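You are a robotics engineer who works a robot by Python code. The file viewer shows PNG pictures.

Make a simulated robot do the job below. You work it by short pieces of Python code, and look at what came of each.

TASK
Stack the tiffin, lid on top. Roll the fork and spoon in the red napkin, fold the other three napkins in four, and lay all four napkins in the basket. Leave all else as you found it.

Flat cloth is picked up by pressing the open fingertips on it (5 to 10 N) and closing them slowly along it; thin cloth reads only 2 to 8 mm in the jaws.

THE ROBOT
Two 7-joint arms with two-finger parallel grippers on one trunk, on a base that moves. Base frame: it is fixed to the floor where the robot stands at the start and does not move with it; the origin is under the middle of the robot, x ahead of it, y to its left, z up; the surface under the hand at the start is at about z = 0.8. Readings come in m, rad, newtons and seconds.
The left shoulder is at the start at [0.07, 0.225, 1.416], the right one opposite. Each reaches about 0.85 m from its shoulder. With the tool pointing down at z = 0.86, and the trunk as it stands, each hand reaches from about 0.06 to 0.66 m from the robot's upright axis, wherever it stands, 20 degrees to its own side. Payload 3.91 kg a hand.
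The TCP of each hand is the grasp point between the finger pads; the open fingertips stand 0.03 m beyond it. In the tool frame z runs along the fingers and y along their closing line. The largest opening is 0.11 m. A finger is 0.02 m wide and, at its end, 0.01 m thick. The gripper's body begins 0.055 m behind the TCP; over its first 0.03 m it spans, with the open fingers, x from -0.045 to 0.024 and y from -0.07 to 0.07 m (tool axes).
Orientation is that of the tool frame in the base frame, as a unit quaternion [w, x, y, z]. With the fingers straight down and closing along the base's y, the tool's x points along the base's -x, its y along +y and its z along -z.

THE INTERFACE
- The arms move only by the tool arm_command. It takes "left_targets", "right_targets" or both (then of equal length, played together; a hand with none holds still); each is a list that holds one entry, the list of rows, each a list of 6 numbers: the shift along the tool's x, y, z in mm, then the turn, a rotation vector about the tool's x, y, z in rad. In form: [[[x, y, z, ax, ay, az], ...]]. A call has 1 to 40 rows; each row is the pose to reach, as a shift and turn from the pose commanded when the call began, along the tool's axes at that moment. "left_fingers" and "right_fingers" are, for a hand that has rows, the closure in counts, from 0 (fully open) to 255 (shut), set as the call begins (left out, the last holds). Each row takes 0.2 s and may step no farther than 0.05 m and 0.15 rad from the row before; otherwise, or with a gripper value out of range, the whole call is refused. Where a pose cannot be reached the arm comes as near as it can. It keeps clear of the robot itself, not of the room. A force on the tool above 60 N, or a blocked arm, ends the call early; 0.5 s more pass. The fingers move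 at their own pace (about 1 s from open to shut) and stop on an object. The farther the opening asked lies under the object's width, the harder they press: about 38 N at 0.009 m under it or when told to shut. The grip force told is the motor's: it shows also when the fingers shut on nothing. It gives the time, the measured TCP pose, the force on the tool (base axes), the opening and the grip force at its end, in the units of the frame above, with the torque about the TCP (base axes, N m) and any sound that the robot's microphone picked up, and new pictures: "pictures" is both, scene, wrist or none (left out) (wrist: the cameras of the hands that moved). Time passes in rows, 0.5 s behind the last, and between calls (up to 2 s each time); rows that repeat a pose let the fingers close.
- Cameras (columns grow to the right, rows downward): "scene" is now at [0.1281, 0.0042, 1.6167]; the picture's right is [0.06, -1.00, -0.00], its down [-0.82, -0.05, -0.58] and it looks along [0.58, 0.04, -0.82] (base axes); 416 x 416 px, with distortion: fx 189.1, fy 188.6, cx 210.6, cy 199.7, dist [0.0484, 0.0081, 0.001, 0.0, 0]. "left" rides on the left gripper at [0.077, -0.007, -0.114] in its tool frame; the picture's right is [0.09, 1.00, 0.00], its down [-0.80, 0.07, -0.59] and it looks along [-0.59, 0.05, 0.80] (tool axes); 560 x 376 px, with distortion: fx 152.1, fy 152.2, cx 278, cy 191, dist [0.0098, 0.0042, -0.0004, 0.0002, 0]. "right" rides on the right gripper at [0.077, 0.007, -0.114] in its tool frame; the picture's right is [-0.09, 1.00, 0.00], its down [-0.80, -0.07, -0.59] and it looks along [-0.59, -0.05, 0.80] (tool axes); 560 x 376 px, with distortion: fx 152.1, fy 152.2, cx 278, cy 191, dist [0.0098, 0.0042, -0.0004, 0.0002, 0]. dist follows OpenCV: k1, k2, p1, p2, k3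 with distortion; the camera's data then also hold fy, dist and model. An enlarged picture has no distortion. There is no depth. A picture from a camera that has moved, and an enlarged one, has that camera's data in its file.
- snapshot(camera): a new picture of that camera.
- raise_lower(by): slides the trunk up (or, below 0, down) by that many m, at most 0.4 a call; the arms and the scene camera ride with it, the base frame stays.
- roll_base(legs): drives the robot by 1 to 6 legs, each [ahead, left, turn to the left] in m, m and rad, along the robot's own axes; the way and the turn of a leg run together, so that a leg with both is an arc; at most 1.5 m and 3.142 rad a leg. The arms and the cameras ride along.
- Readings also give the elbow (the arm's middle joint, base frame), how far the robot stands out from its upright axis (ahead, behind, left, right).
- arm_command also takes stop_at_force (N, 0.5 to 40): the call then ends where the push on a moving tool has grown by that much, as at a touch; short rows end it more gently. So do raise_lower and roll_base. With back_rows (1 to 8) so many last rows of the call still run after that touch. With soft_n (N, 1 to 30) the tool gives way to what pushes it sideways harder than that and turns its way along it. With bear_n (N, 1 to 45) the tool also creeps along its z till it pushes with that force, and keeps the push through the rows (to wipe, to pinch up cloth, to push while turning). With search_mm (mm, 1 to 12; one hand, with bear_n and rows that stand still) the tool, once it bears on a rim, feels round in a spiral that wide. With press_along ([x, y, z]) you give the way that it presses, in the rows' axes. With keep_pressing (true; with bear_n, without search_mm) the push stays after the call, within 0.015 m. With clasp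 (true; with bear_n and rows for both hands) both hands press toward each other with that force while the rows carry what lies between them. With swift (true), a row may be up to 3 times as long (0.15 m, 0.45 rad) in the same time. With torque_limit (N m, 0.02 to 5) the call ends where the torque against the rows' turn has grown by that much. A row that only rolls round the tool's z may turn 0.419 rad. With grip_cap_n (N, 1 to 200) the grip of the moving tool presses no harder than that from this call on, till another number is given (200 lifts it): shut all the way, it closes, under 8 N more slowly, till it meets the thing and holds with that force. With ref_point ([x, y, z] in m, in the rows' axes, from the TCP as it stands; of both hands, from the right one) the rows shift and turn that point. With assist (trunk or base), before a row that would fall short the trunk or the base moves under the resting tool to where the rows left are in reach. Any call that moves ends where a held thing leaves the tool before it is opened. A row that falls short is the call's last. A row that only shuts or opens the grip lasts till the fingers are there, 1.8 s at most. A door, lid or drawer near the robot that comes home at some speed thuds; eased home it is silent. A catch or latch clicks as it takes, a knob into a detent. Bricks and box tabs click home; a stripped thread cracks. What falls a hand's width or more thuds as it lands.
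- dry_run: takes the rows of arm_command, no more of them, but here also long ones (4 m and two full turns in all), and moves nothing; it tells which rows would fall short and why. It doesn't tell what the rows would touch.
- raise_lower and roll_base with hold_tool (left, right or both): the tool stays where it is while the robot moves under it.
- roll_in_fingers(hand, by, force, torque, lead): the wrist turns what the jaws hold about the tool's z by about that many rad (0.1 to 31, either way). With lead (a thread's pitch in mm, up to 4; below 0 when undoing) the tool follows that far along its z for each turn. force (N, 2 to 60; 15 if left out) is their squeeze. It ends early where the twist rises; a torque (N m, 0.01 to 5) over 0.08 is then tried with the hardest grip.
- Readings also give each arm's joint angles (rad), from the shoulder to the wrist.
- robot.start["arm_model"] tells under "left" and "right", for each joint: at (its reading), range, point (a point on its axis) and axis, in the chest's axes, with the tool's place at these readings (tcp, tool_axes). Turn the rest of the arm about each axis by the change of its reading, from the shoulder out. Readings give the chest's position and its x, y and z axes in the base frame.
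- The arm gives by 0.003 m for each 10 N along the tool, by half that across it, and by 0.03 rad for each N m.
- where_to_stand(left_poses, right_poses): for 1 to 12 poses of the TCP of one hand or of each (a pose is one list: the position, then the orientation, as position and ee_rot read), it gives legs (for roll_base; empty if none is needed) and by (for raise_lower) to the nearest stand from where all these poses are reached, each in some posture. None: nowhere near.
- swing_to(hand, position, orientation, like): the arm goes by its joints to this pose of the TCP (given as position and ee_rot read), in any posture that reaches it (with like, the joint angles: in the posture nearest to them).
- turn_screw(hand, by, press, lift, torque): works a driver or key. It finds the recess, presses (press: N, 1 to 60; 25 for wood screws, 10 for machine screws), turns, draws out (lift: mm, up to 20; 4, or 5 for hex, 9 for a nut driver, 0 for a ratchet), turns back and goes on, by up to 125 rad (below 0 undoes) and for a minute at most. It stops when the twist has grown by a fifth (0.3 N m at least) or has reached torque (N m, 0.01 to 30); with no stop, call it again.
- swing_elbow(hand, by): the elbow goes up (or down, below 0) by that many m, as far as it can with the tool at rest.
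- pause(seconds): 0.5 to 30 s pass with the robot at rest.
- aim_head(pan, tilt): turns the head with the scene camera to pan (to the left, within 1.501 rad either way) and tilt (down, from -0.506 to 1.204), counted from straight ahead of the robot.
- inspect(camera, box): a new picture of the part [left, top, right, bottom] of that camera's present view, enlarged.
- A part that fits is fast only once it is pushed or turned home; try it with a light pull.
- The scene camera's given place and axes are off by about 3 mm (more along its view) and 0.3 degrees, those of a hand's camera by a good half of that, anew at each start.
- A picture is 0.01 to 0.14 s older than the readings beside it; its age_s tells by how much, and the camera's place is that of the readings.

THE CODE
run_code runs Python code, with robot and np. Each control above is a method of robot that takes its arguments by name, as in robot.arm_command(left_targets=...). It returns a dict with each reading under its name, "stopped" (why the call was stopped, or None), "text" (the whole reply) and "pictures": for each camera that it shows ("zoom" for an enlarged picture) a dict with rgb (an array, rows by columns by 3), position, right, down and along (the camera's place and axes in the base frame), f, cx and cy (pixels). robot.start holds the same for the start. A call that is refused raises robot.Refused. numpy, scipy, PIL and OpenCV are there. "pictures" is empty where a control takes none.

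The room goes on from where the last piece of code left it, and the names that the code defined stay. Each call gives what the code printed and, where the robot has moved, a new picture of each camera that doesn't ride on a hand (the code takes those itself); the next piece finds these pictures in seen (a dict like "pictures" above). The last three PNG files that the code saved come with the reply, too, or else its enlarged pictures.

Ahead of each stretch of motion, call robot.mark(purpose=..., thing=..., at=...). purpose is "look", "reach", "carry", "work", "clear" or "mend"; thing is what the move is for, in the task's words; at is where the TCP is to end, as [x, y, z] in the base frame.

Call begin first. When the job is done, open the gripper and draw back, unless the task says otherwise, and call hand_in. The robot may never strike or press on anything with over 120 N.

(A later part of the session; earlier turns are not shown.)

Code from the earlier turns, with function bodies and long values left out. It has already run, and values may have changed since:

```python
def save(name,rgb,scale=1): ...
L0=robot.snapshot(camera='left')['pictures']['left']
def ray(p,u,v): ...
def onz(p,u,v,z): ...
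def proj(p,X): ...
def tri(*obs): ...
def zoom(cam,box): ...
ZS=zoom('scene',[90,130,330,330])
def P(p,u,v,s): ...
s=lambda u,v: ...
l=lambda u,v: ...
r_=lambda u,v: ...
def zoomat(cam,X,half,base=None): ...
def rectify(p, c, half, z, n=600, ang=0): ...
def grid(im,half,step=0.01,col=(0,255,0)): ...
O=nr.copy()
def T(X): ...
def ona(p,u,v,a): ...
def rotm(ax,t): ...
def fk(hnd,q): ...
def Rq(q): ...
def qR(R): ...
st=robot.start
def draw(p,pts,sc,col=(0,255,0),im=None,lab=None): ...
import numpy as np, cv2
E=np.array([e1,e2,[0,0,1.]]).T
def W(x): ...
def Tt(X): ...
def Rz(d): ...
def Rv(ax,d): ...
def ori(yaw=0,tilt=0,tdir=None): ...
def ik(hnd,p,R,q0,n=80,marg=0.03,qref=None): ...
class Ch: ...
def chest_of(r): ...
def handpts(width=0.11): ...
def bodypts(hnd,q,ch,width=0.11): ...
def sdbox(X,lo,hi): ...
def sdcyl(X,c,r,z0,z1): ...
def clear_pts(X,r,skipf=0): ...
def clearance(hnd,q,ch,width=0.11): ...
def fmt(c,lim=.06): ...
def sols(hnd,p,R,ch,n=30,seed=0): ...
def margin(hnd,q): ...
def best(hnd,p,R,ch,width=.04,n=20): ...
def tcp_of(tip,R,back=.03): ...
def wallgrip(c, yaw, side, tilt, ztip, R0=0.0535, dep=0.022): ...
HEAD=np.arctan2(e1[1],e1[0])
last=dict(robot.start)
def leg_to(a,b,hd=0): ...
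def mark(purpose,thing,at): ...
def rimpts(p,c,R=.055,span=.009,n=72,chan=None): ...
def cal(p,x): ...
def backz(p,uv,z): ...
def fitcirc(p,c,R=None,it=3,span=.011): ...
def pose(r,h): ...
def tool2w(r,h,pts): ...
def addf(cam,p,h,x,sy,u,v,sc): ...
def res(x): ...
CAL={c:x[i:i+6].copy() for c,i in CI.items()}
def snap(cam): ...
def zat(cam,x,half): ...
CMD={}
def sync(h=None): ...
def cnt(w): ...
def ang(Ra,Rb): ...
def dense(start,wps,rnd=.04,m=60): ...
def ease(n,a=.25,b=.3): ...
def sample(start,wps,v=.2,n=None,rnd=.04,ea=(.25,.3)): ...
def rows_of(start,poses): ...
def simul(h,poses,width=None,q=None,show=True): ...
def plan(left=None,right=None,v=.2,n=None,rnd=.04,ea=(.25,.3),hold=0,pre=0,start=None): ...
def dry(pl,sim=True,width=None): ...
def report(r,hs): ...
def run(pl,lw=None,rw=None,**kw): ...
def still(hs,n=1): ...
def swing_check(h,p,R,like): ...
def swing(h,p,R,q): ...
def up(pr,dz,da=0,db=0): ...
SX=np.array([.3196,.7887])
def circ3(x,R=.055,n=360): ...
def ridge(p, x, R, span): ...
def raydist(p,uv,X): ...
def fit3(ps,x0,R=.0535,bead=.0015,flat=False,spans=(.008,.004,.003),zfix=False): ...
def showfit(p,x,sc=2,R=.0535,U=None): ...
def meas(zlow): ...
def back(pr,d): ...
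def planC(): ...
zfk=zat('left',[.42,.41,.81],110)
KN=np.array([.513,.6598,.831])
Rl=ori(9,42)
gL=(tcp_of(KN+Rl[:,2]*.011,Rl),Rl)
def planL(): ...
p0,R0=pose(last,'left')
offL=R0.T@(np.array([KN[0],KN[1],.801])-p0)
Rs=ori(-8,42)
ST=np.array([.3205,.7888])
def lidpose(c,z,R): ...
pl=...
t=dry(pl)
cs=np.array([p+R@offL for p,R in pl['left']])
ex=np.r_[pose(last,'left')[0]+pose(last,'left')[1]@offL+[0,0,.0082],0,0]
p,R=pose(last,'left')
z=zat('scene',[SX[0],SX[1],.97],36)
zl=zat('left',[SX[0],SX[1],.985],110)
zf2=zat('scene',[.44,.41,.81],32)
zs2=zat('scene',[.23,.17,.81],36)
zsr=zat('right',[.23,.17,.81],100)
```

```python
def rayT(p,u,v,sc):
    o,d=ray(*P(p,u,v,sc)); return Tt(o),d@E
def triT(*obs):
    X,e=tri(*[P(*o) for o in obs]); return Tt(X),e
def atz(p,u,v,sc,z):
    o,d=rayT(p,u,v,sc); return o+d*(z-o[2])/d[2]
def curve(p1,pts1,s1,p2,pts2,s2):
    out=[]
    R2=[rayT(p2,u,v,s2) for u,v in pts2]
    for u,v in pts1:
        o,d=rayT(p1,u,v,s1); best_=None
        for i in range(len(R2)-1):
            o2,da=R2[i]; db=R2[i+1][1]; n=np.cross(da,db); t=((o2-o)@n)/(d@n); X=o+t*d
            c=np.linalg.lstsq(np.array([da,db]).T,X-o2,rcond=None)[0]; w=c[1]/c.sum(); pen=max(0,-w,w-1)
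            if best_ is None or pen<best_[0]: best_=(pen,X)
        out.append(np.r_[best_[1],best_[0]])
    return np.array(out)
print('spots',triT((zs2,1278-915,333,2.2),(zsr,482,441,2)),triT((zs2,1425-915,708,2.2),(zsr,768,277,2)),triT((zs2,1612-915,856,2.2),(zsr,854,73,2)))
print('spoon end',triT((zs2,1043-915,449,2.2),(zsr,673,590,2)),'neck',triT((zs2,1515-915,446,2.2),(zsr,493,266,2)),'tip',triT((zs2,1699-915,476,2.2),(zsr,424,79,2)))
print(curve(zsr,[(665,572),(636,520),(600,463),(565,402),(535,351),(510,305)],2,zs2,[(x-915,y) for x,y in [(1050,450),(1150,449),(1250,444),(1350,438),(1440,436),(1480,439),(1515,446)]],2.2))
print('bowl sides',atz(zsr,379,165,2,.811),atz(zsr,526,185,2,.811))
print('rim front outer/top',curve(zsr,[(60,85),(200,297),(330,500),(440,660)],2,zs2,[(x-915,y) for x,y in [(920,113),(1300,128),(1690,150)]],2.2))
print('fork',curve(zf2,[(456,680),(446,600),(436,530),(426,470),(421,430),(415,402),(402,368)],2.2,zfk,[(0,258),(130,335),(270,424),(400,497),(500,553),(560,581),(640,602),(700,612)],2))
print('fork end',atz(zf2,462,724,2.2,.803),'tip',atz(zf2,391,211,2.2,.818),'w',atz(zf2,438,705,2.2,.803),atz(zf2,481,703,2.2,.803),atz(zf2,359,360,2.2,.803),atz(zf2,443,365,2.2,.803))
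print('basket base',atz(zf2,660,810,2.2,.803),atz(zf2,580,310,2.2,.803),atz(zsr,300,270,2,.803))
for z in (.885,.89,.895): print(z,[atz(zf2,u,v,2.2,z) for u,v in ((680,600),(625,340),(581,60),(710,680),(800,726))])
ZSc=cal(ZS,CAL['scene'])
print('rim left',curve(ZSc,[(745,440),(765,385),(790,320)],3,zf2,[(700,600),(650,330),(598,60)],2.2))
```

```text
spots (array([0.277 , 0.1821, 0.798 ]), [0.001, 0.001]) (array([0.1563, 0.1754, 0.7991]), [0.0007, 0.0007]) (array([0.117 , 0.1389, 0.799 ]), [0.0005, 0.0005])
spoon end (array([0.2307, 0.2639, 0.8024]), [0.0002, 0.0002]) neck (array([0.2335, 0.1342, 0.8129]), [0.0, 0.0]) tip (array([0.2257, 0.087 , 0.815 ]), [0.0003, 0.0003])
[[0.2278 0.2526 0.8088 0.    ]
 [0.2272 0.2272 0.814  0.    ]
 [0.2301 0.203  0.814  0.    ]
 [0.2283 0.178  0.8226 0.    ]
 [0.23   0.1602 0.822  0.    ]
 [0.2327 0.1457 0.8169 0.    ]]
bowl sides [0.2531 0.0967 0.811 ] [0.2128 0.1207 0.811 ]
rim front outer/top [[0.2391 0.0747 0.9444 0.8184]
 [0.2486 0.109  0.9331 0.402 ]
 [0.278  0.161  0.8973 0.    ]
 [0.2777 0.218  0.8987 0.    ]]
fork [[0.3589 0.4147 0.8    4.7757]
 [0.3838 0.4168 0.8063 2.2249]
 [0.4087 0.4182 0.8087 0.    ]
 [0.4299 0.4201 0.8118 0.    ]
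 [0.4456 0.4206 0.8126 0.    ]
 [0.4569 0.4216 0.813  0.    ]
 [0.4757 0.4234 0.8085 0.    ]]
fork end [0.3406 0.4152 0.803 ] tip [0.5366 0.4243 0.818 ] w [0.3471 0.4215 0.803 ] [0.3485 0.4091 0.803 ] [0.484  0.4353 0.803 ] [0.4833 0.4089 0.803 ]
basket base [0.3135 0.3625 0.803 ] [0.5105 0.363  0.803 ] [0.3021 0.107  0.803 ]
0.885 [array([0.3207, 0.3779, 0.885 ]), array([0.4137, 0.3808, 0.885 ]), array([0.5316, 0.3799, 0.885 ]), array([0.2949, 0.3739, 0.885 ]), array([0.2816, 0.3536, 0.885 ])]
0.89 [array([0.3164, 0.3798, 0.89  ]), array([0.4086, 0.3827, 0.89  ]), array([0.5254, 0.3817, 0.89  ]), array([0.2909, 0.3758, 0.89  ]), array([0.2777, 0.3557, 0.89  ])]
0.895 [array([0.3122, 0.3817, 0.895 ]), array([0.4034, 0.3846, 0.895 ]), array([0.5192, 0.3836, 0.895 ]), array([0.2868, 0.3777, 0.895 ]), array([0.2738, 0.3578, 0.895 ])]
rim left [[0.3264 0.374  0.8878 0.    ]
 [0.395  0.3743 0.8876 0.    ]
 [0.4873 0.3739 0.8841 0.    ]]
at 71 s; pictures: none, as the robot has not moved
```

```python
ZTAB=.800
OBS={'table':('b',[0,0,.77],[.595,.897,ZTAB]),'shelf':('b',[.375,.275,1.152],[.6,1.0,1.173]),'wall':('b',[.6,-2,0],[.8,3,3]),'stack':('c',SX,.056,.8,.99),'stack1':('c',SX,.013,.98,1.017),
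 'basket0':('b',[.277,.02,.875],[.292,.36,.894]),'basket1':('b',[.30,.366,.875],[.56,.381,.894]),'basket2':('b',[.284,.35,.875],[.305,.375,.894]),'basket3':('b',[.295,.02,.8],[.312,.365,.88]),'basket4':('b',[.30,.355,.8],[.55,.37,.88]),
 'basket5':('b',[.277,-.005,.8],[.58,.02,.894]),'basket6':('b',[.555,0,.8],[.585,.38,.894]),'basket7':('b',[.3,0,.8],[.56,.36,.808])}
def rollR(h,th,sp):
    yaw=-90 if h=='left' else 90
    return Rv([0,1,0],th)@ori(yaw,sp)
def track(h,poses,ch,q0):
    q=np.array(q0);out=[]
    for p,R in poses:
        q,e=ik(h,*ch.to(p,R),q,n=40,marg=.08); out.append((q.copy(),e))
    return out
import time;t0=time.time()
for ca,cz in ((-.268,1.23),(-.268,1.33),(-.268,1.42),(-.35,1.3),(-.35,1.38)):
  ch=Ch([ca,.46,cz])
  for sp in (15,30):
    h='left';c=np.array([.11,.495,.835]);res_=[]
    R=rollR(h,0,sp);S=sols(h,c-R[:,2]*.018,R,ch,8)
    for q0 in S:
        rr=[]
        for sg in (-1,1):
            ths=np.arange(0,91,10)*sg; o=track(h,[(c-rollR(h,t,sp)[:,2]*.018,rollR(h,t,sp)) for t in ths],ch,q0)
            k=next((i for i,(q,e) in enumerate(o) if e>2e-3),len(o))-1; rr.append(int(ths[k]))
        res_.append((rr[1]-rr[0],rr,np.round(q0,1).tolist()))
    res_.sort(key=lambda x:-x[0]); print(ca,cz,sp,res_[0] if res_ else None,[r_[1] for r_ in res_])
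print(time.time()-t0)
```

```text
-0.268 1.23 15 (140, [-90, 50], [0.9, 0.6, -1.2, 1.9, -1.4, -0.4, 1.1]) [[-90, 50], [-90, 50], [-90, 50], [-90, 0], [-90, 0]]
-0.268 1.23 30 (170, [-90, 80], [0.5, 0.6, -0.7, 1.9, -1.4, -0.4, 0.7]) [[-90, 80], [-90, 80], [-90, 80], [-10, 0], [-10, 0], [-10, 0]]
-0.268 1.33 15 (130, [-90, 40], [0.4, 0.4, -0.8, 1.6, -1.4, -0.8, 0.6]) [[-90, 40], [-90, 40], [-90, 20], [-90, 20], [-90, 20]]
-0.268 1.33 30 (160, [-90, 70], [0.1, 0.2, -0.3, 1.6, -1.4, -0.8, 0.2]) [[-90, 70], [-90, 70], [-90, 70]]
-0.268 1.42 15 (130, [-90, 40], [0.0, 0.1, -0.4, 1.4, -0.9, -1.1, -0.3]) [[-90, 40], [-90, 40], [-90, 40], [-90, 40], [-90, 40], [-90, 30]]
-0.268 1.42 30 (140, [-90, 50], [0.0, 0.1, -0.2, 1.3, -1.1, -0.9, -0.4]) [[-90, 50], [-90, 50], [-90, 50], [-90, 40], [-90, 40]]
-0.35 1.3 15 (120, [-90, 30], [0.7, 0.3, -0.9, 1.4, -1.4, -0.6, 0.6]) [[-90, 30], [-90, 30], [-90, 30], [-90, 20], [-90, 20]]
-0.35 1.3 30 (130, [-90, 40], [0.4, 0.3, -0.5, 1.4, -1.4, -0.6, 0.3]) [[-90, 40], [-90, 40], [-90, 40]]
-0.35 1.38 15 (120, [-90, 30], [0.4, 0.2, -0.5, 1.1, -1.2, -0.9, 0.0]) [[-90, 30], [-90, 30], [-90, 30], [-90, 30], [-90, 30], [-90, 30]]
-0.35 1.38 30 (130, [-90, 40], [0.4, 0.2, -0.4, 1.1, -1.2, -0.7, -0.1]) [[-90, 40], [-90, 40], [-90, 40], [-90, 40], [-90, 40], [-90, 40]]
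4.25380277633667
at 71 s; pictures: none, as the robot has not moved
```

```python
L0c=cal(L0,CAL['left']); R0w=Rq(st['left_ee_rot']); p0w=np.array(st['left_position'])
for uv in ((330,417),(770,441),(283,480),(817,505),(148,680),(930,680),(285,497),(815,520)):
    o,d=ray(*P(L0c,*uv,2)); o=R0w.T@(o-p0w); d=R0w.T@d
    print(uv,[np.round(o+d*(x-o[0])/d[0],4) for x in (.016,.024)])
def topview(p,c=(.28,.45),half=.46,z=.8,n=920):
    t=(np.arange(n)+.5)/n*2-1; A,B=np.meshgrid(c[0]-t*half,c[1]-t*half,indexing='ij')
    uv=proj(p,np.stack([A,B,np.full_like(A,z)],-1).reshape(-1,3)@E.T+O).reshape(n,n,2).astype(np.float32)
    return cv2.remap(np.ascontiguousarray(p['rgb']).astype(np.uint8),uv[...,0],uv[...,1],cv2.INTER_CUBIC)
def tv(p,c,half,z=.801,n=900,step=.02):
    im=topview(p,c,half,z,n); ov=im.copy(); k=n/(2*half)
    for ax in (0,1):
        for v in np.arange(np.ceil((c[ax]-half)/step),np.floor((c[ax]+half)/step)+1)*step:
            q=int(round((c[ax]+half-v)*k-.5))
            cv2.line(ov,(0,q),(n,q),(0,255,0),1) if ax==0 else cv2.line(ov,(q,0),(q,n),(0,255,0),1)
    im=cv2.addWeighted(im,.78,ov,.22,0)
    for ax in (0,1):
        for v in np.arange(np.ceil((c[ax]-half)/step),np.floor((c[ax]+half)/step)+1)*step:
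            q=int(round((c[ax]+half-v)*k-.5)); cv2.putText(im,'%d'%round(v*100),(2,q+4) if ax==0 else (q-8,12),0,.45,(255,255,0),1)
    return im
zn=zat('scene',[.15,.445,.8],56); save('a.png',tv(zn,(.15,.445),.16))
```

```text
(330, 417) [array([ 0.016 , -0.0619, -0.0507]), array([ 0.024 , -0.0547, -0.0587])]
(770, 441) [array([ 0.016 ,  0.0628, -0.0496]), array([ 0.024 ,  0.0538, -0.0577])]
(283, 480) [array([ 0.016 , -0.0602, -0.0705]), array([ 0.024 , -0.0532, -0.0759])]
(817, 505) [array([ 0.016 ,  0.0621, -0.0701]), array([ 0.024 ,  0.0533, -0.0755])]
(148, 680) [array([ 0.016 , -0.0553, -0.101 ]), array([ 0.024 , -0.0489, -0.1024])]
(930, 680) [array([ 0.016 ,  0.0581, -0.0997]), array([ 0.024 ,  0.0497, -0.1013])]
(285, 497) [array([ 0.016 , -0.0571, -0.0744]), array([ 0.024 , -0.0505, -0.0793])]
(815, 520) [array([ 0.016 ,  0.0588, -0.074 ]), array([ 0.024 ,  0.0504, -0.0789])]
at 71 s; pictures: a.png
```

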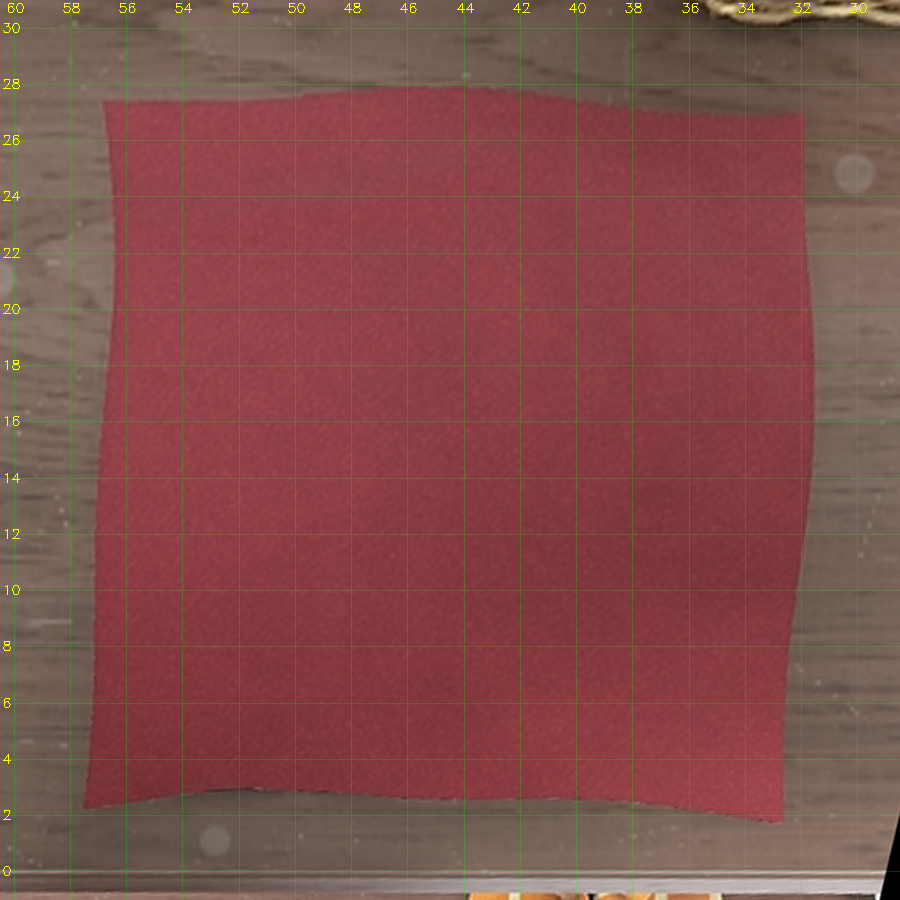

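```python
def handpts(width=0.11):
    w=width/2; L=[]
    for sy in (-1,1):
        for z in (.024,0,-.03,-.05): L.append([0,sy*(w+.005),z,.006])
        for x in (-.009,.009): L.append([x,sy*(w+.001),.029,.001]); L.append([x,sy*(w+.007),.027,.003])
        for x in (-.042,-.01,.021):
            for z in (-.059,-.08,-.104):
                for y in (.054,.027,0): L.append([x,sy*y,z,.004])
        L.append([0,sy*(w+.006),-.063,.011])
    L+= [[.087,0,-.127,.024],[.06,0,-.15,.02],[0,0,-.135,.042],[0,0,-.19,.05]]
    return np.array(L)
def handclear(p,R,w):
    H=handpts(w); return clear_pts(H[:,:3]@R.T+p,H[:,3])
def grip(pt,R,dep): return (np.array(pt,float)-R[:,2]*(.03-dep),R)
PS=np.array([.2326,.175,.8155])
for th in (-10,-15,-18):
    R=Rv([0,1,0],th)@ori(91.2,0); print('spoon',th,fmt(handclear(*grip(PS,R,.008),.022),.04))
PF=np.array([.425,.4195,.811])
for tl,ln in ((10,15),(15,18),(20,20),(25,20),(25,24)):
    R=Rv([1,0,0],-ln)@ori(2.7,tl); g=grip(PF,R,.003); ch=Ch([-.268,.46,1.226]); b=best('left',*g,ch,.02,8)
    print('fork',tl,ln,fmt(handclear(*g,.02),.04),b and b[:3])
```

```text
spoon -10 {'table': 0.004, 'basket': 0.008}
spoon -15 {'table': 0.003, 'basket': 0.015}
spoon -18 {'table': 0.002, 'basket': 0.019}
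fork 10 15 {'table': 0.002, 'basket': 0.007} (array([ 1.1569, -0.3165,  0.0174,  0.1225, -0.1075, -1.0591,  0.4385]), 0.08, {'table': 0.002, 'basket': 0.007})
fork 15 18 {'table': 0.001, 'basket': 0.008} (array([ 1.024 , -0.2016, -0.2992,  0.3792, -0.6074, -0.9582,  1.0209]), 0.2, {'table': 0.001, 'basket': 0.008})
fork 20 20 {'table': -0.001, 'basket': 0.008} (array([ 0.8858, -0.147 , -0.3654,  0.6202, -0.615 , -0.9416,  1.0997]), 0.25, {'table': -0.001, 'basket': 0.008})
fork 25 20 {'table': -0.001, 'basket': 0.005} (array([ 0.8431, -0.0721, -0.5433,  0.7499, -0.625 , -0.86  ,  1.2683]), 0.33, {'table': -0.001, 'basket': 0.005})
fork 25 24 {'table': -0.002, 'basket': 0.011} (array([ 0.8449, -0.0415, -0.5549,  0.7518, -0.6805, -0.7735,  1.3391]), 0.36, {'table': -0.002, 'basket': 0.011})
at 71 s; pictures: none, as the robot has not moved
```

```python
RSp=Rv([0,1,0],-14)@ori(91.2,0); gS=grip(PS,RSp,.008)
RF=Rv([1,0,0],-19)@ori(2.7,19); PF=np.array([.438,.420,.8123]); gF=grip(PF,RF,.003)
wL=(np.array([.22,.66,.99]),RF)
def mk(): return plan(left=[back(CMD['left'],.04),(np.array([.2,.74,1.07]),ori(0,30)),wL],right=[up(gS,.11,-.03),up(gS,.04,-.008)],v=.2)
pl=mk(); t=dry(pl,width=.045); assert 'every' in t
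mark('clear','lid',wL[0])
run(still(['left']),lw=.045)
mark('reach','spoon',gS[0])
run(mk(),rw=.022)
z=zat('right',PS,90); ln=np.array([[.2307+(.264-b)*.0215,b,zz] for b,zz in ((.264,.803),(.22,.81),(.175,.8155),(.134,.813))])
save('a.png',draw(z,ln@E.T+O,2)); save('b.png',zat('scene',[.32,.79,.92],50)['rgb'],2)
```

```text
sim left 9 rows err 0.0002 margin 0.03 {'stack': 0.009} q [ 1.62  0.79 -1.61  2.01 -1.14 -0.18  2.86]
 sim right 9 rows err 0.0001 margin 0.04 {'table': 0.04, 'basket': 0.023} q [ 1.81  1.25 -2.18  1.72 -0.96 -0.08  0.42]
 dry: every row is in reach
left tcp [0.3067 0.7903 1.0233] tip [0.3266 0.7876 1.0011] err mm [-0.2  0.7 -1. ] 0.011 rad F [-2.1 -1.9 -1. ] M [ 0.12 -0.35  0.27] w 0.0454 gf 0.0 q [ 1.53  1.07 -1.52  2.   -1.03 -0.51  2.21]
t 72.2 chest z 1.2267 stopped: None left joints allow a turn about the tool's z of: [5.411, -0.873]
left tcp [0.219  0.6609 0.9903] tip [0.2284 0.6521 0.9632] err mm [-1.   0.9  0.3] 0.012 rad F [-0.3 -0.5 -0.3] M [-0.22  0.04  0.13] w 0.0454 gf 0.0 q [ 1.61  0.8  -1.6   2.02 -1.16 -0.18  2.86]
right tcp [0.2179 0.1752 0.8771] tip [0.2253 0.175  0.848 ] err mm [-1.4  0.2  0.3] 0.009 rad F [0.8 1.3 0.9] M [-0.19  0.27  0.01] w 0.022 gf 0.1 q [ 1.79  1.28 -2.14  1.75 -0.98 -0.12  0.42]
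t 75.0 chest z 1.2271 stopped: None left joints allow a turn about the tool's z of: [6.109, -0.175] right joints allow a turn about the tool's z of: [2.618, -3.491]
at 75 s; pictures: scene, a.png, b.png
```

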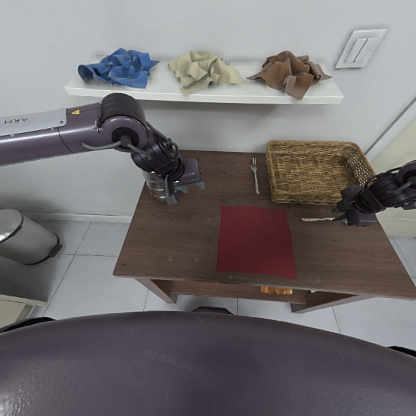

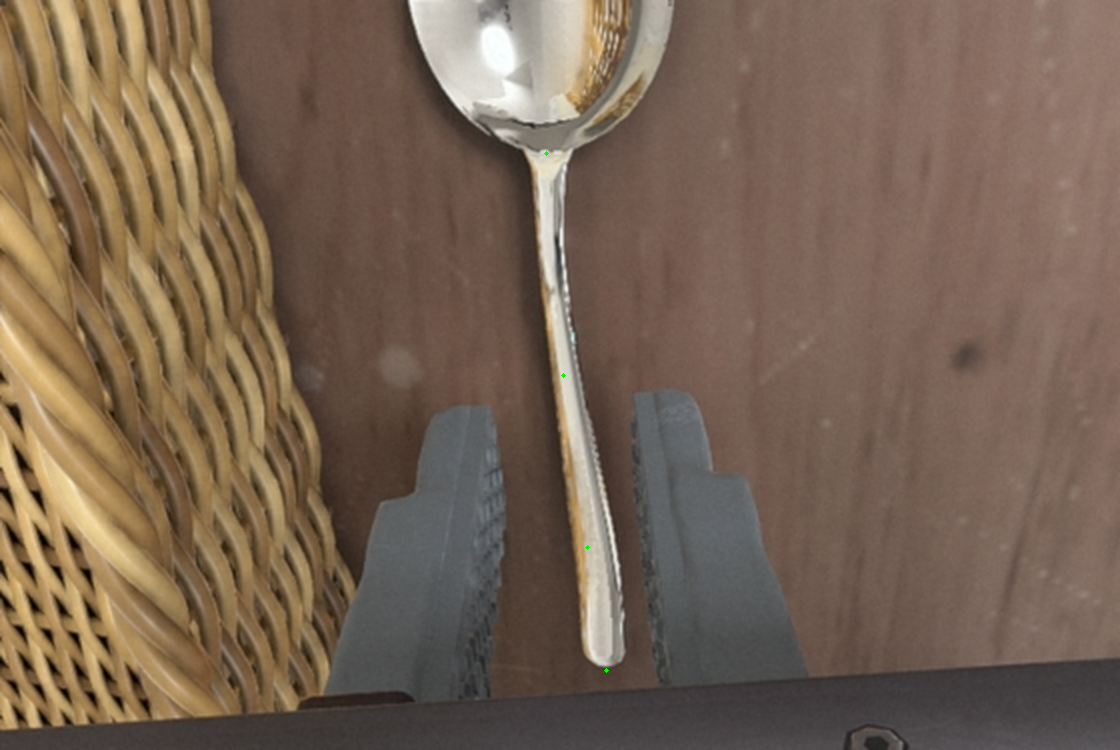

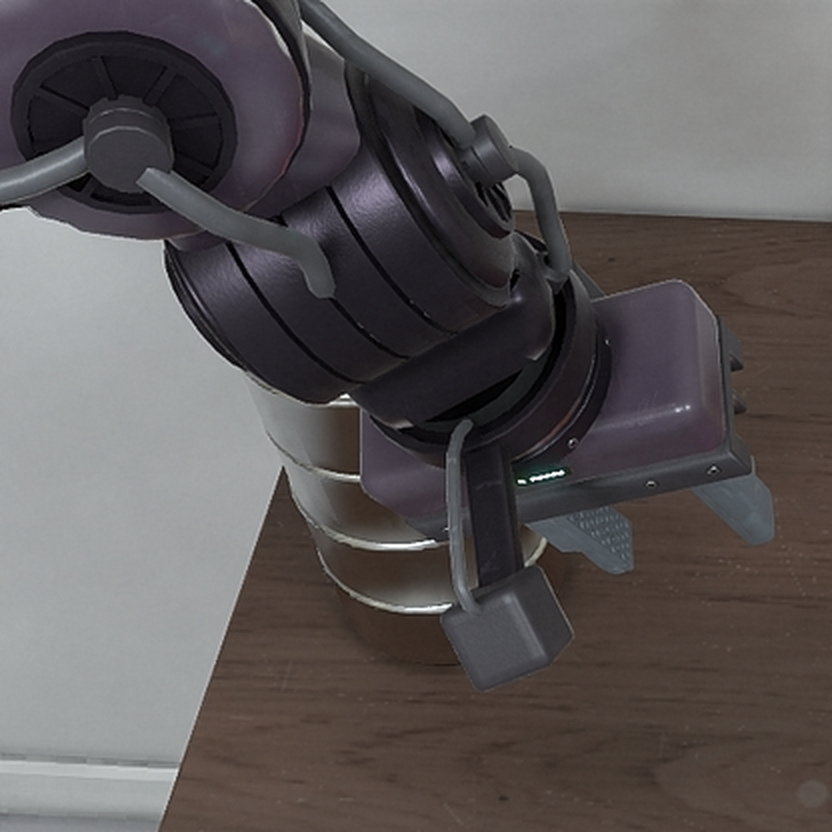

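```python
PS=np.array([.2322,.175,.8155]); gS=grip(PS,RSp,.0085)
run(plan(right=[gS],v=.08))
run(still(['right']),rw=0,grip_cap_n=20)
zz=zat('right',PS,100); save('a.png',zz['rgb'],2)
AC=.118
pS=grip([AC,.446,.8155+.003],Rz(-2.2)@RSp,.0085)
pl=plan(right=[up(gS,.04,-.02),up(pS,.05),up(pS,.008)],v=.2); t=dry(pl)
```

```text
right tcp [0.2261 0.1752 0.8364] tip [0.2336 0.175  0.8073] err mm [-0.9  0.2  0. ] 0.008 rad F [0.4 1.  1.3] M [-0.18  0.14  0.08] w 0.022 gf 0.0 q [ 1.68  1.21 -2.15  1.66 -0.86 -0.12  0.41]
t 76.2 chest z 1.2272 stopped: None right joints allow a turn about the tool's z of: [2.618, -3.491]
right tcp [0.2256 0.1753 0.8364] tip [0.2331 0.1753 0.8074] err mm [-1.4  0.3  0. ] 0.012 rad F [0.6 0.5 1.3] M [ 0.01  0.12 -0.01] w 0.0062 gf 23.4 q [ 1.68  1.21 -2.15  1.67 -0.85 -0.12  0.4 ]
t 77.5 chest z 1.2271 stopped: None right joints allow a turn about the tool's z of: [2.618, -3.491]
 sim right 13 rows err 0.0002 margin 0.27 {'table': 0.016, 'basket': 0.026} q [ 1.59  0.65 -2.06  2.13 -1.12 -0.47  1.42]
 dry: every row is in reach
at 78 s; pictures: scene, a.png
```

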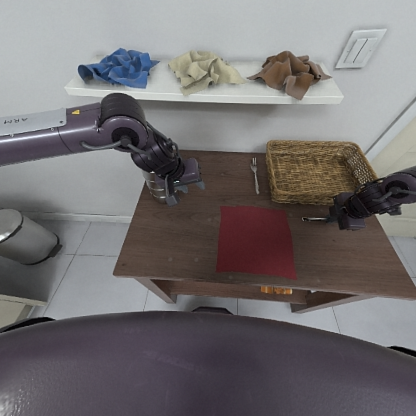

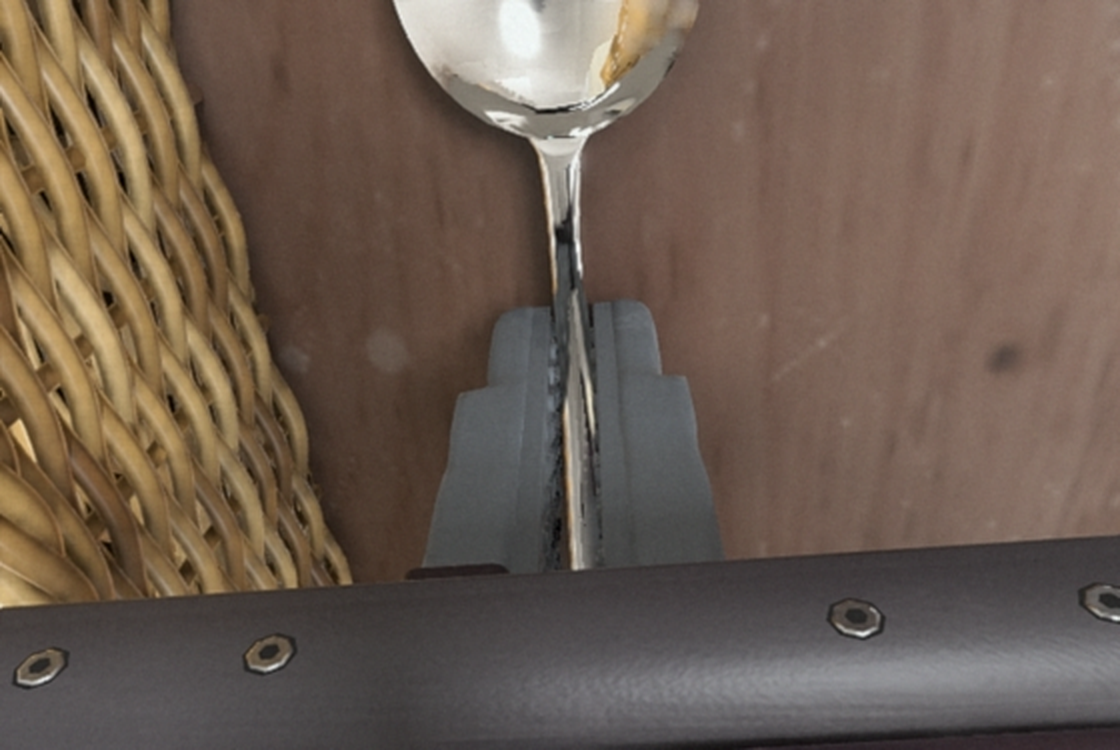

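```python
mark('carry','spoon',pS[0])
run(plan(right=[up(gS,.04,-.02),up(pS,.05),up(pS,.001)],v=.2,ea=(.25,.4)))
save('a.png',zat('scene',[.13,.445,.82],56)['rgb'],2.2); save('b.png',snap('right')['rgb'],2); save('c.png',zat('left',[.12,.445,.81],110)['rgb'],2)
```

```text
right tcp [0.1125 0.4476 0.8395] tip [0.1199 0.4472 0.8104] err mm [-0.3  1.4 -0.9] 0.008 rad F [1.4 0.1 1.5] M [-0.08  0.37  0.07] w 0.0062 gf 23.6 q [ 1.56  0.65 -2.05  2.13 -1.12 -0.51  1.43]
t 80.7 chest z 1.2266 stopped: None right joints allow a turn about the tool's z of: [1.571, -4.538]
at 81 s; pictures: scene, a.png, b.png, c.png
```

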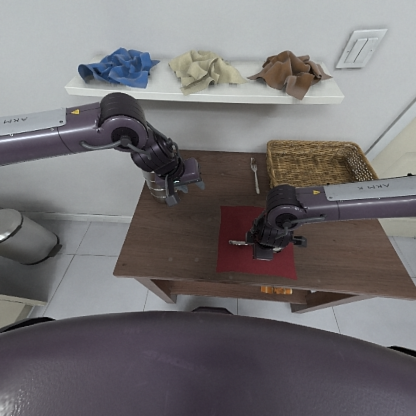

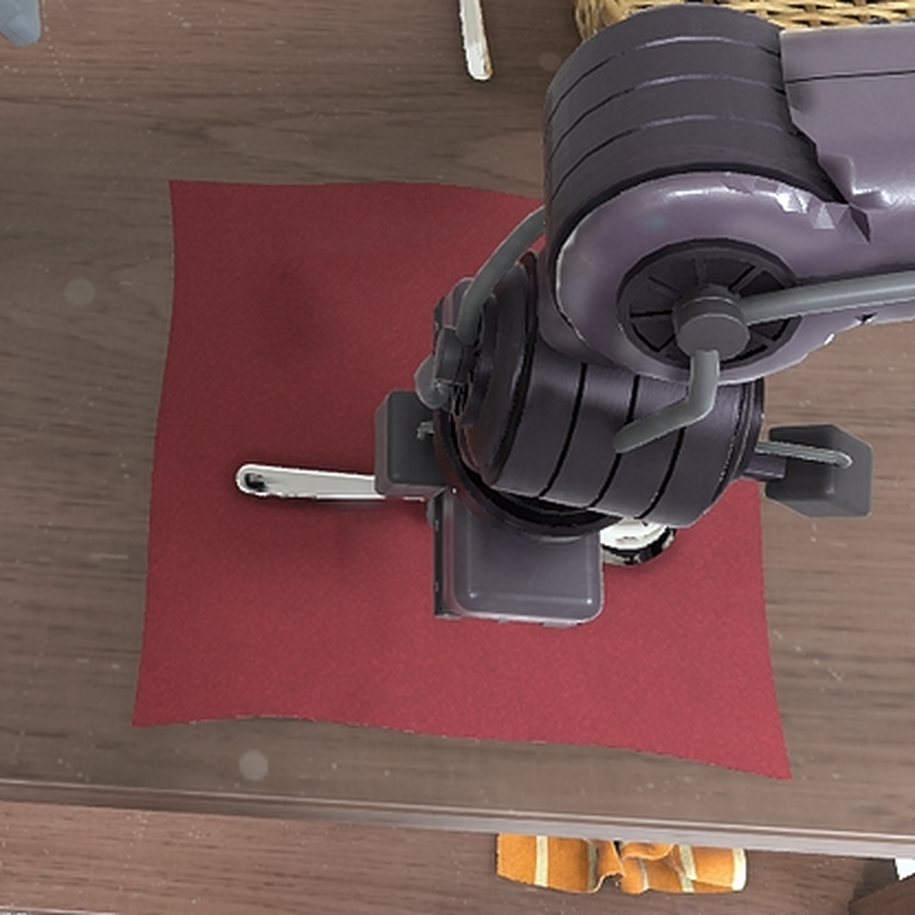

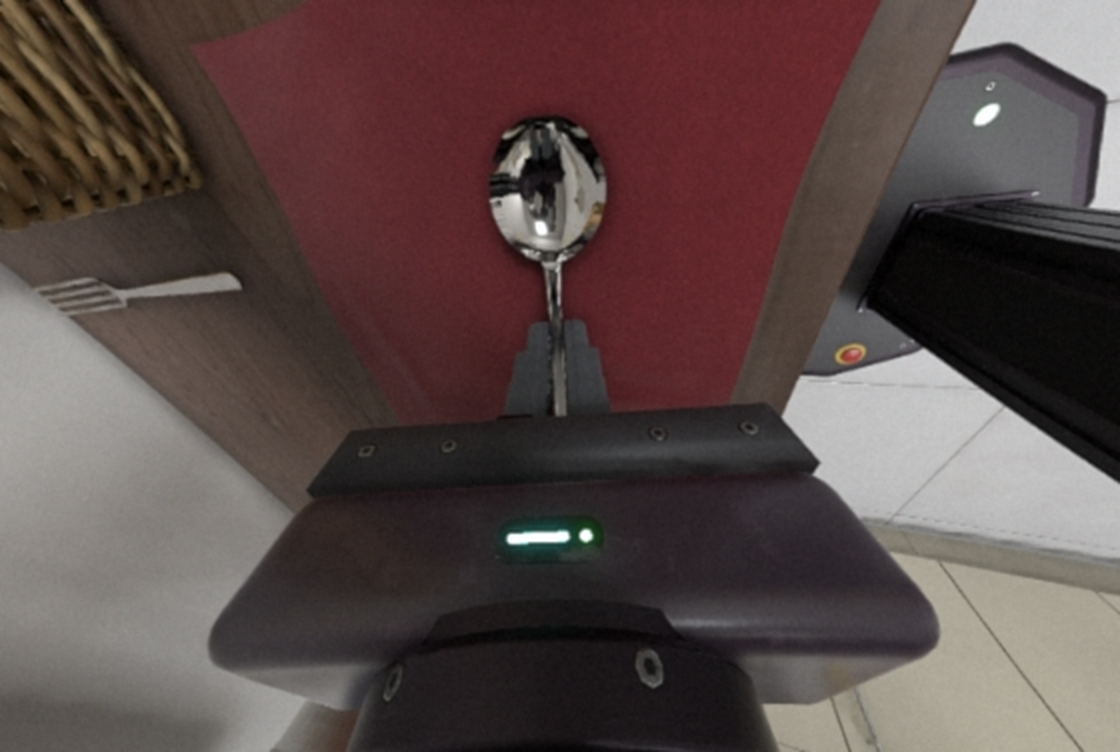

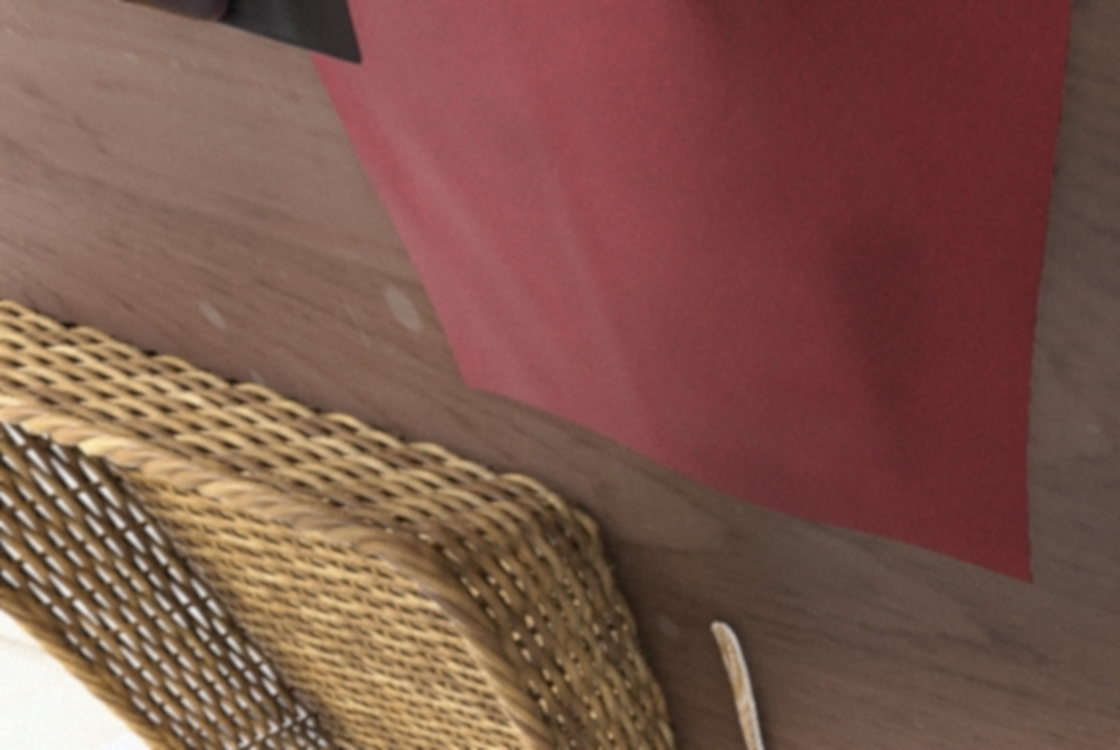

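```python
mark('clear','spoon',[.07,.44,.92])
run(still(['right']),rw=.02)
run(plan(right=[up(CMD['right'],.03,-.005),(np.array([.07,.44,.92]),rollR('right',-5,12))],v=.18),rw=.036)
mark('reach','fork',gF[0])
r=robot.roll_base(legs=[leg_to(-.27,.45)]); last.update(r); sync(); report(r,['left','right']); print(Tt(list(r['robot x, y, heading'][:2])+[0]),np.degrees(r['robot x, y, heading'][2]-HEAD))
pl=plan(left=[up(gF,.075,-.04,.03),up(gF,.03,-.008,.008)],v=.2); t=dry(pl,width=.018)
save('a.png',tv(zat('scene',[.15,.445,.8],56),(.15,.445),.16,z=.805))
```

```text
right tcp [0.1126 0.4476 0.8399] tip [0.12   0.4472 0.8108] err mm [-0.2  1.4 -0.5] 0.008 rad F [1.5 0.1 1.8] M [-0.1   0.38  0.07] w 0.0202 gf 0.1 q [ 1.56  0.65 -2.05  2.13 -1.12 -0.51  1.43]
t 81.5 chest z 1.2266 stopped: None right joints allow a turn about the tool's z of: [1.571, -4.538]
right tcp [0.0687 0.44   0.9182] tip [0.0716 0.4461 0.889 ] err mm [-1.3  0.  -1.8] 0.010 rad F [ 2.1 -1.  -0.6] M [0.37 0.34 0.02] w 0.0362 gf 0.1 q [ 1.7   0.98 -1.94  2.37 -1.11 -0.18  1.31]
t 83.5 chest z 1.2276 stopped: None right joints allow a turn about the tool's z of: [1.745, -4.363]
left tcp [0.2171 0.5331 0.9905] tip [0.2266 0.5243 0.9634] err mm [0. 0. 0.] 0.000 rad F [-0.5  0.6 -1.2] M [-0.39  0.05 -0.09] w 0.0454 gf 0.0 q [ 1.61  0.8  -1.6   2.02 -1.16 -0.18  2.86]
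right tcp [0.0688 0.3104 0.9179] tip [0.0716 0.3166 0.8887] err mm [0. 0. 0.] 0.000 rad F [ 1.3 -0.5 -1.6] M [0.04 0.25 0.08] w 0.0362 gf 0.1 q [ 1.7   0.98 -1.94  2.37 -1.11 -0.18  1.31]
t 85.3 chest z 1.2276 stopped: None
[-0.2711  0.4483  0.    ] 0.45305466053499416
 sim left 9 rows err 0.0001 margin 0.18 {'table': 0.031, 'shelf': 0.013, 'basket': 0.036} q [ 1.41  0.   -1.78  0.64 -0.86  0.1   2.37]
 dry: every row is in reach
at 85 s; pictures: scene, a.png
```

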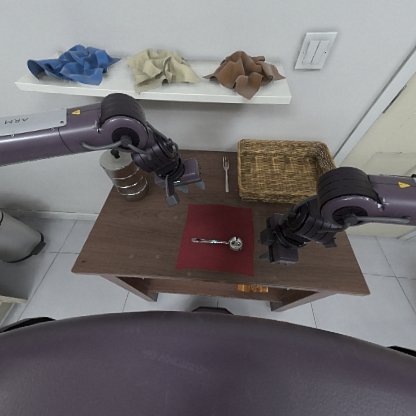

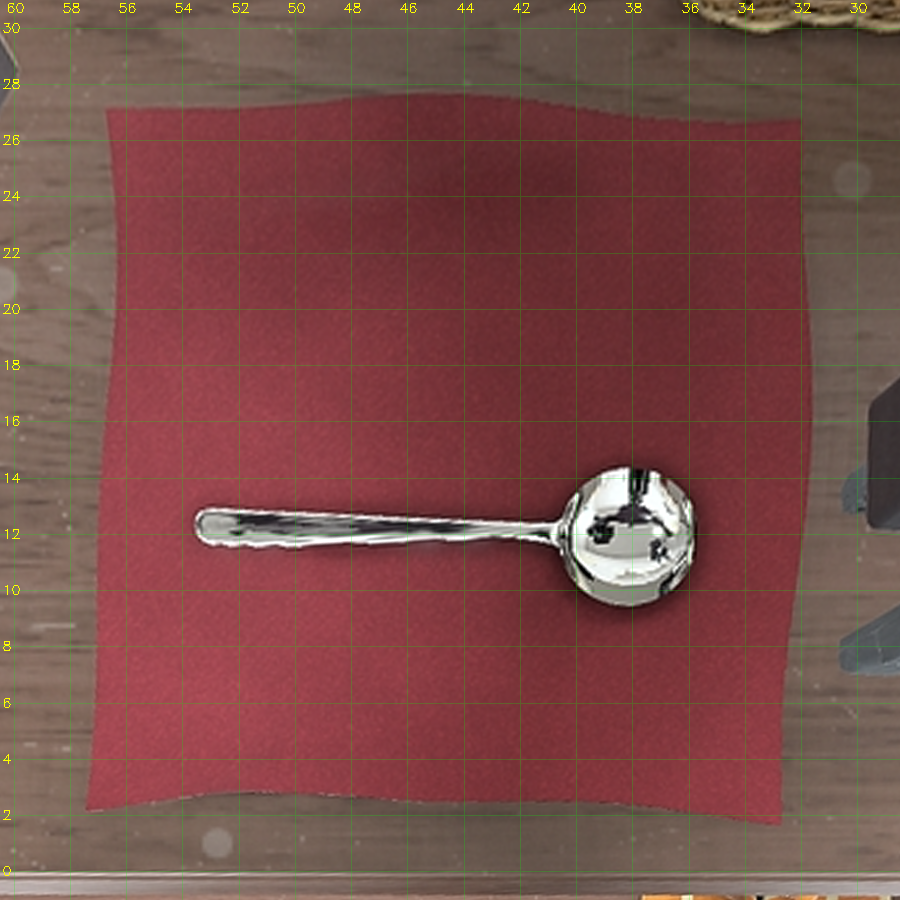

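```python
for tl,ln in ((19,19),(24,22)):
    RF=Rv([1,0,0],-ln)@ori(2.7,tl); gF=grip(PF,RF,.003)
    pl=plan(left=[up(gF,.045,-.075,.06),up(gF,.02,-.006,.008)],v=.2); t=dry(pl,width=.018)
    q,_,_=simul('left',pl['left']+[gF],.018); print(fmt(clearance('left',q,chest_of(last),.018)))
zf3=zat('scene',[.44,.42,.81],32); zf4=zat('left',[.44,.42,.81],70)
ln=np.array([[.3406+d,.4152+d*.0465,zz] for d,zz in ((0,.802),(.05,.8065),(.0974,.8123),(.116,.813),(.196,.818))])
save('a.png',draw(zf3,ln@E.T+O,2)); save('b.png',draw(zf4,ln@E.T+O,2))
```

```text
sim left 9 rows err 0.0001 margin 0.18 {'table': 0.022, 'shelf': 0.022, 'basket': 0.029} q [ 1.39 -0.02 -1.79  0.58 -0.84  0.12  2.35]
 dry: every row is in reach
 sim left 10 rows err 0.0001 margin 0.18 {'table': 0.002, 'shelf': 0.022, 'basket': 0.008} q [ 1.34 -0.16 -1.86  0.33 -0.81  0.22  2.31]
{'table': 0.002, 'shelf': 0.038, 'basket': 0.008}
 sim left 9 rows err 0.0000 margin 0.18 {'table': 0.02, 'shelf': 0.043, 'basket': 0.028} q [ 1.36  0.11 -1.75  0.8  -0.74 -0.03  2.4 ]
 dry: every row is in reach
 sim left 10 rows err 0.0001 margin 0.18 {'table': 0.0, 'shelf': 0.043, 'basket': 0.01} q [ 1.33  0.03 -1.77  0.66 -0.7   0.02  2.36]
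{'table': 0.0, 'shelf': 0.057, 'basket': 0.01}
at 85 s; pictures: scene, a.png, b.png
```

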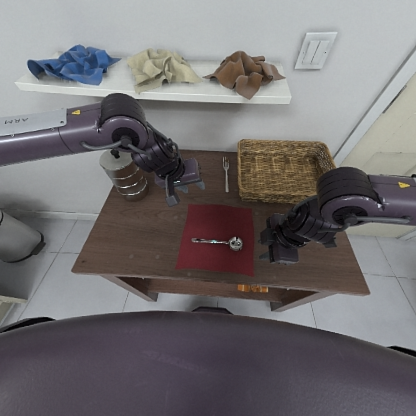

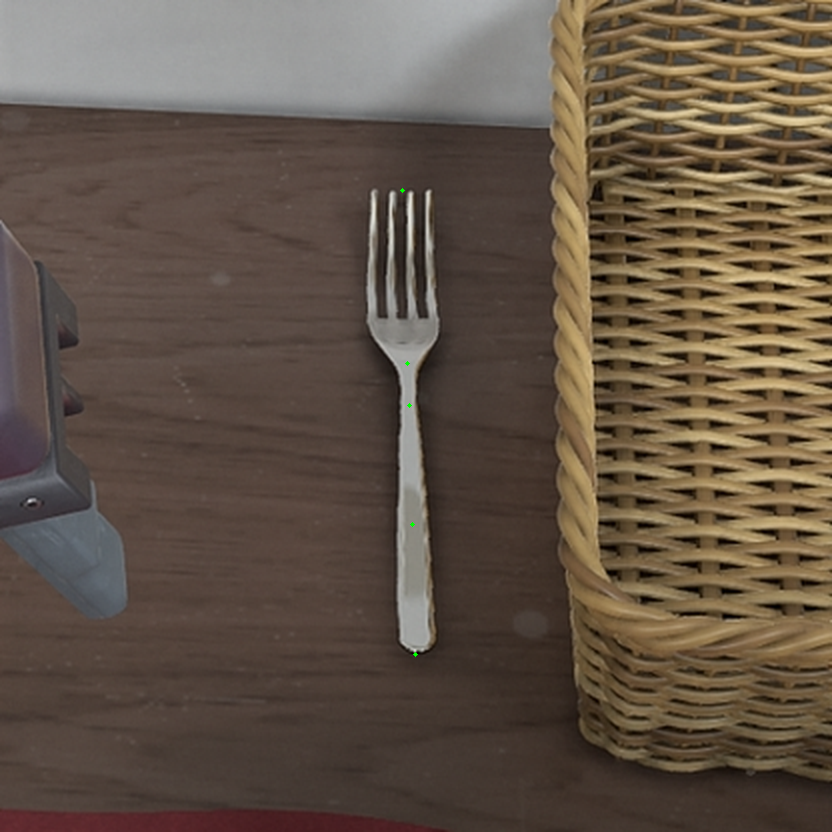

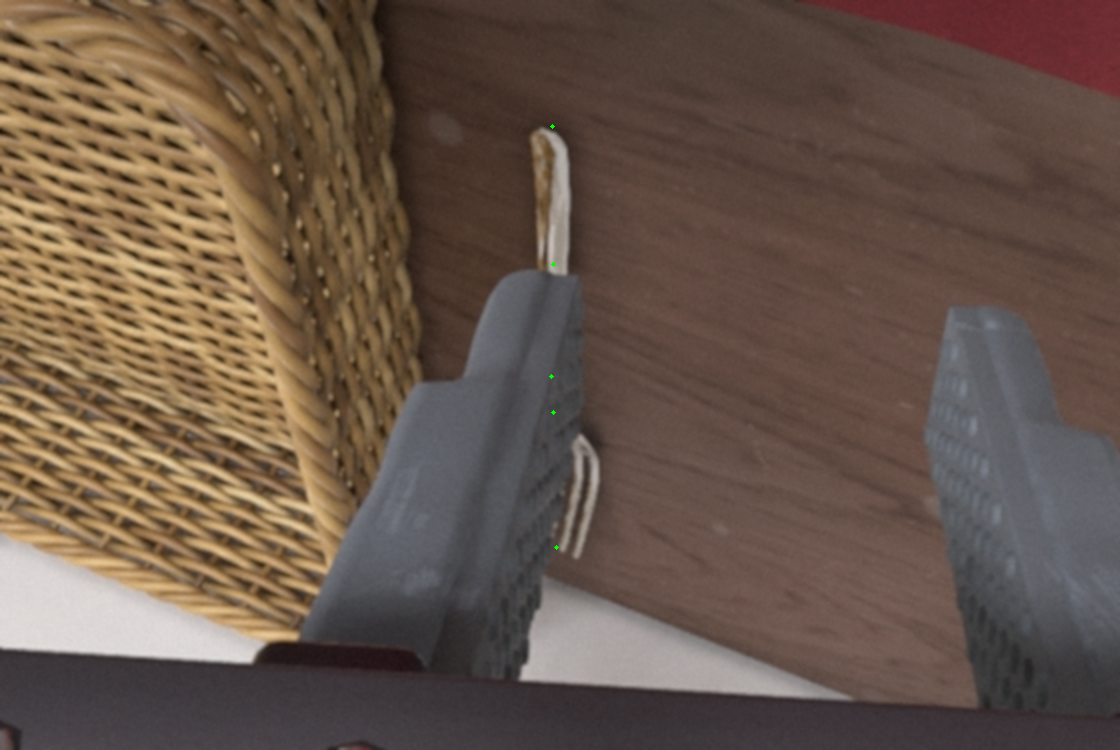

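```python
PF=np.array([.438,.4197,.8123]); RF=Rv([1,0,0],-21)@ori(2.7,23); gF=grip(PF,RF,.0028)
pl=plan(left=[up(gF,.045,-.075,.06),up(gF,.018,-.005,.007)],v=.18); t=dry(pl,width=.016)
run(pl,lw=.016)
zf4=zat('left',[.43,.42,.81],70); save('b.png',draw(zf4,ln@E.T+O,2)); save('a.png',snap('left')['rgb'],2)
```

```text
sim left 10 rows err 0.0000 margin 0.18 {'table': 0.019, 'shelf': 0.039, 'basket': 0.026} q [ 1.37  0.07 -1.76  0.74 -0.76  0.    2.39]
 dry: every row is in reach
left tcp [0.4226 0.4357 0.8536] tip [0.4343 0.4264 0.8276] err mm [ 0.2  0.5 -0.3] 0.004 rad F [-1.5 -0.7 -0.5] M [-0.13 -0.12  0.01] w 0.0164 gf 0.1 q [ 1.36  0.1  -1.72  0.79 -0.78 -0.04  2.38]
t 88.0 chest z 1.227 stopped: None left joints allow a turn about the tool's z of: [6.109, -2.269]
at 88 s; pictures: scene, b.png, a.png
```

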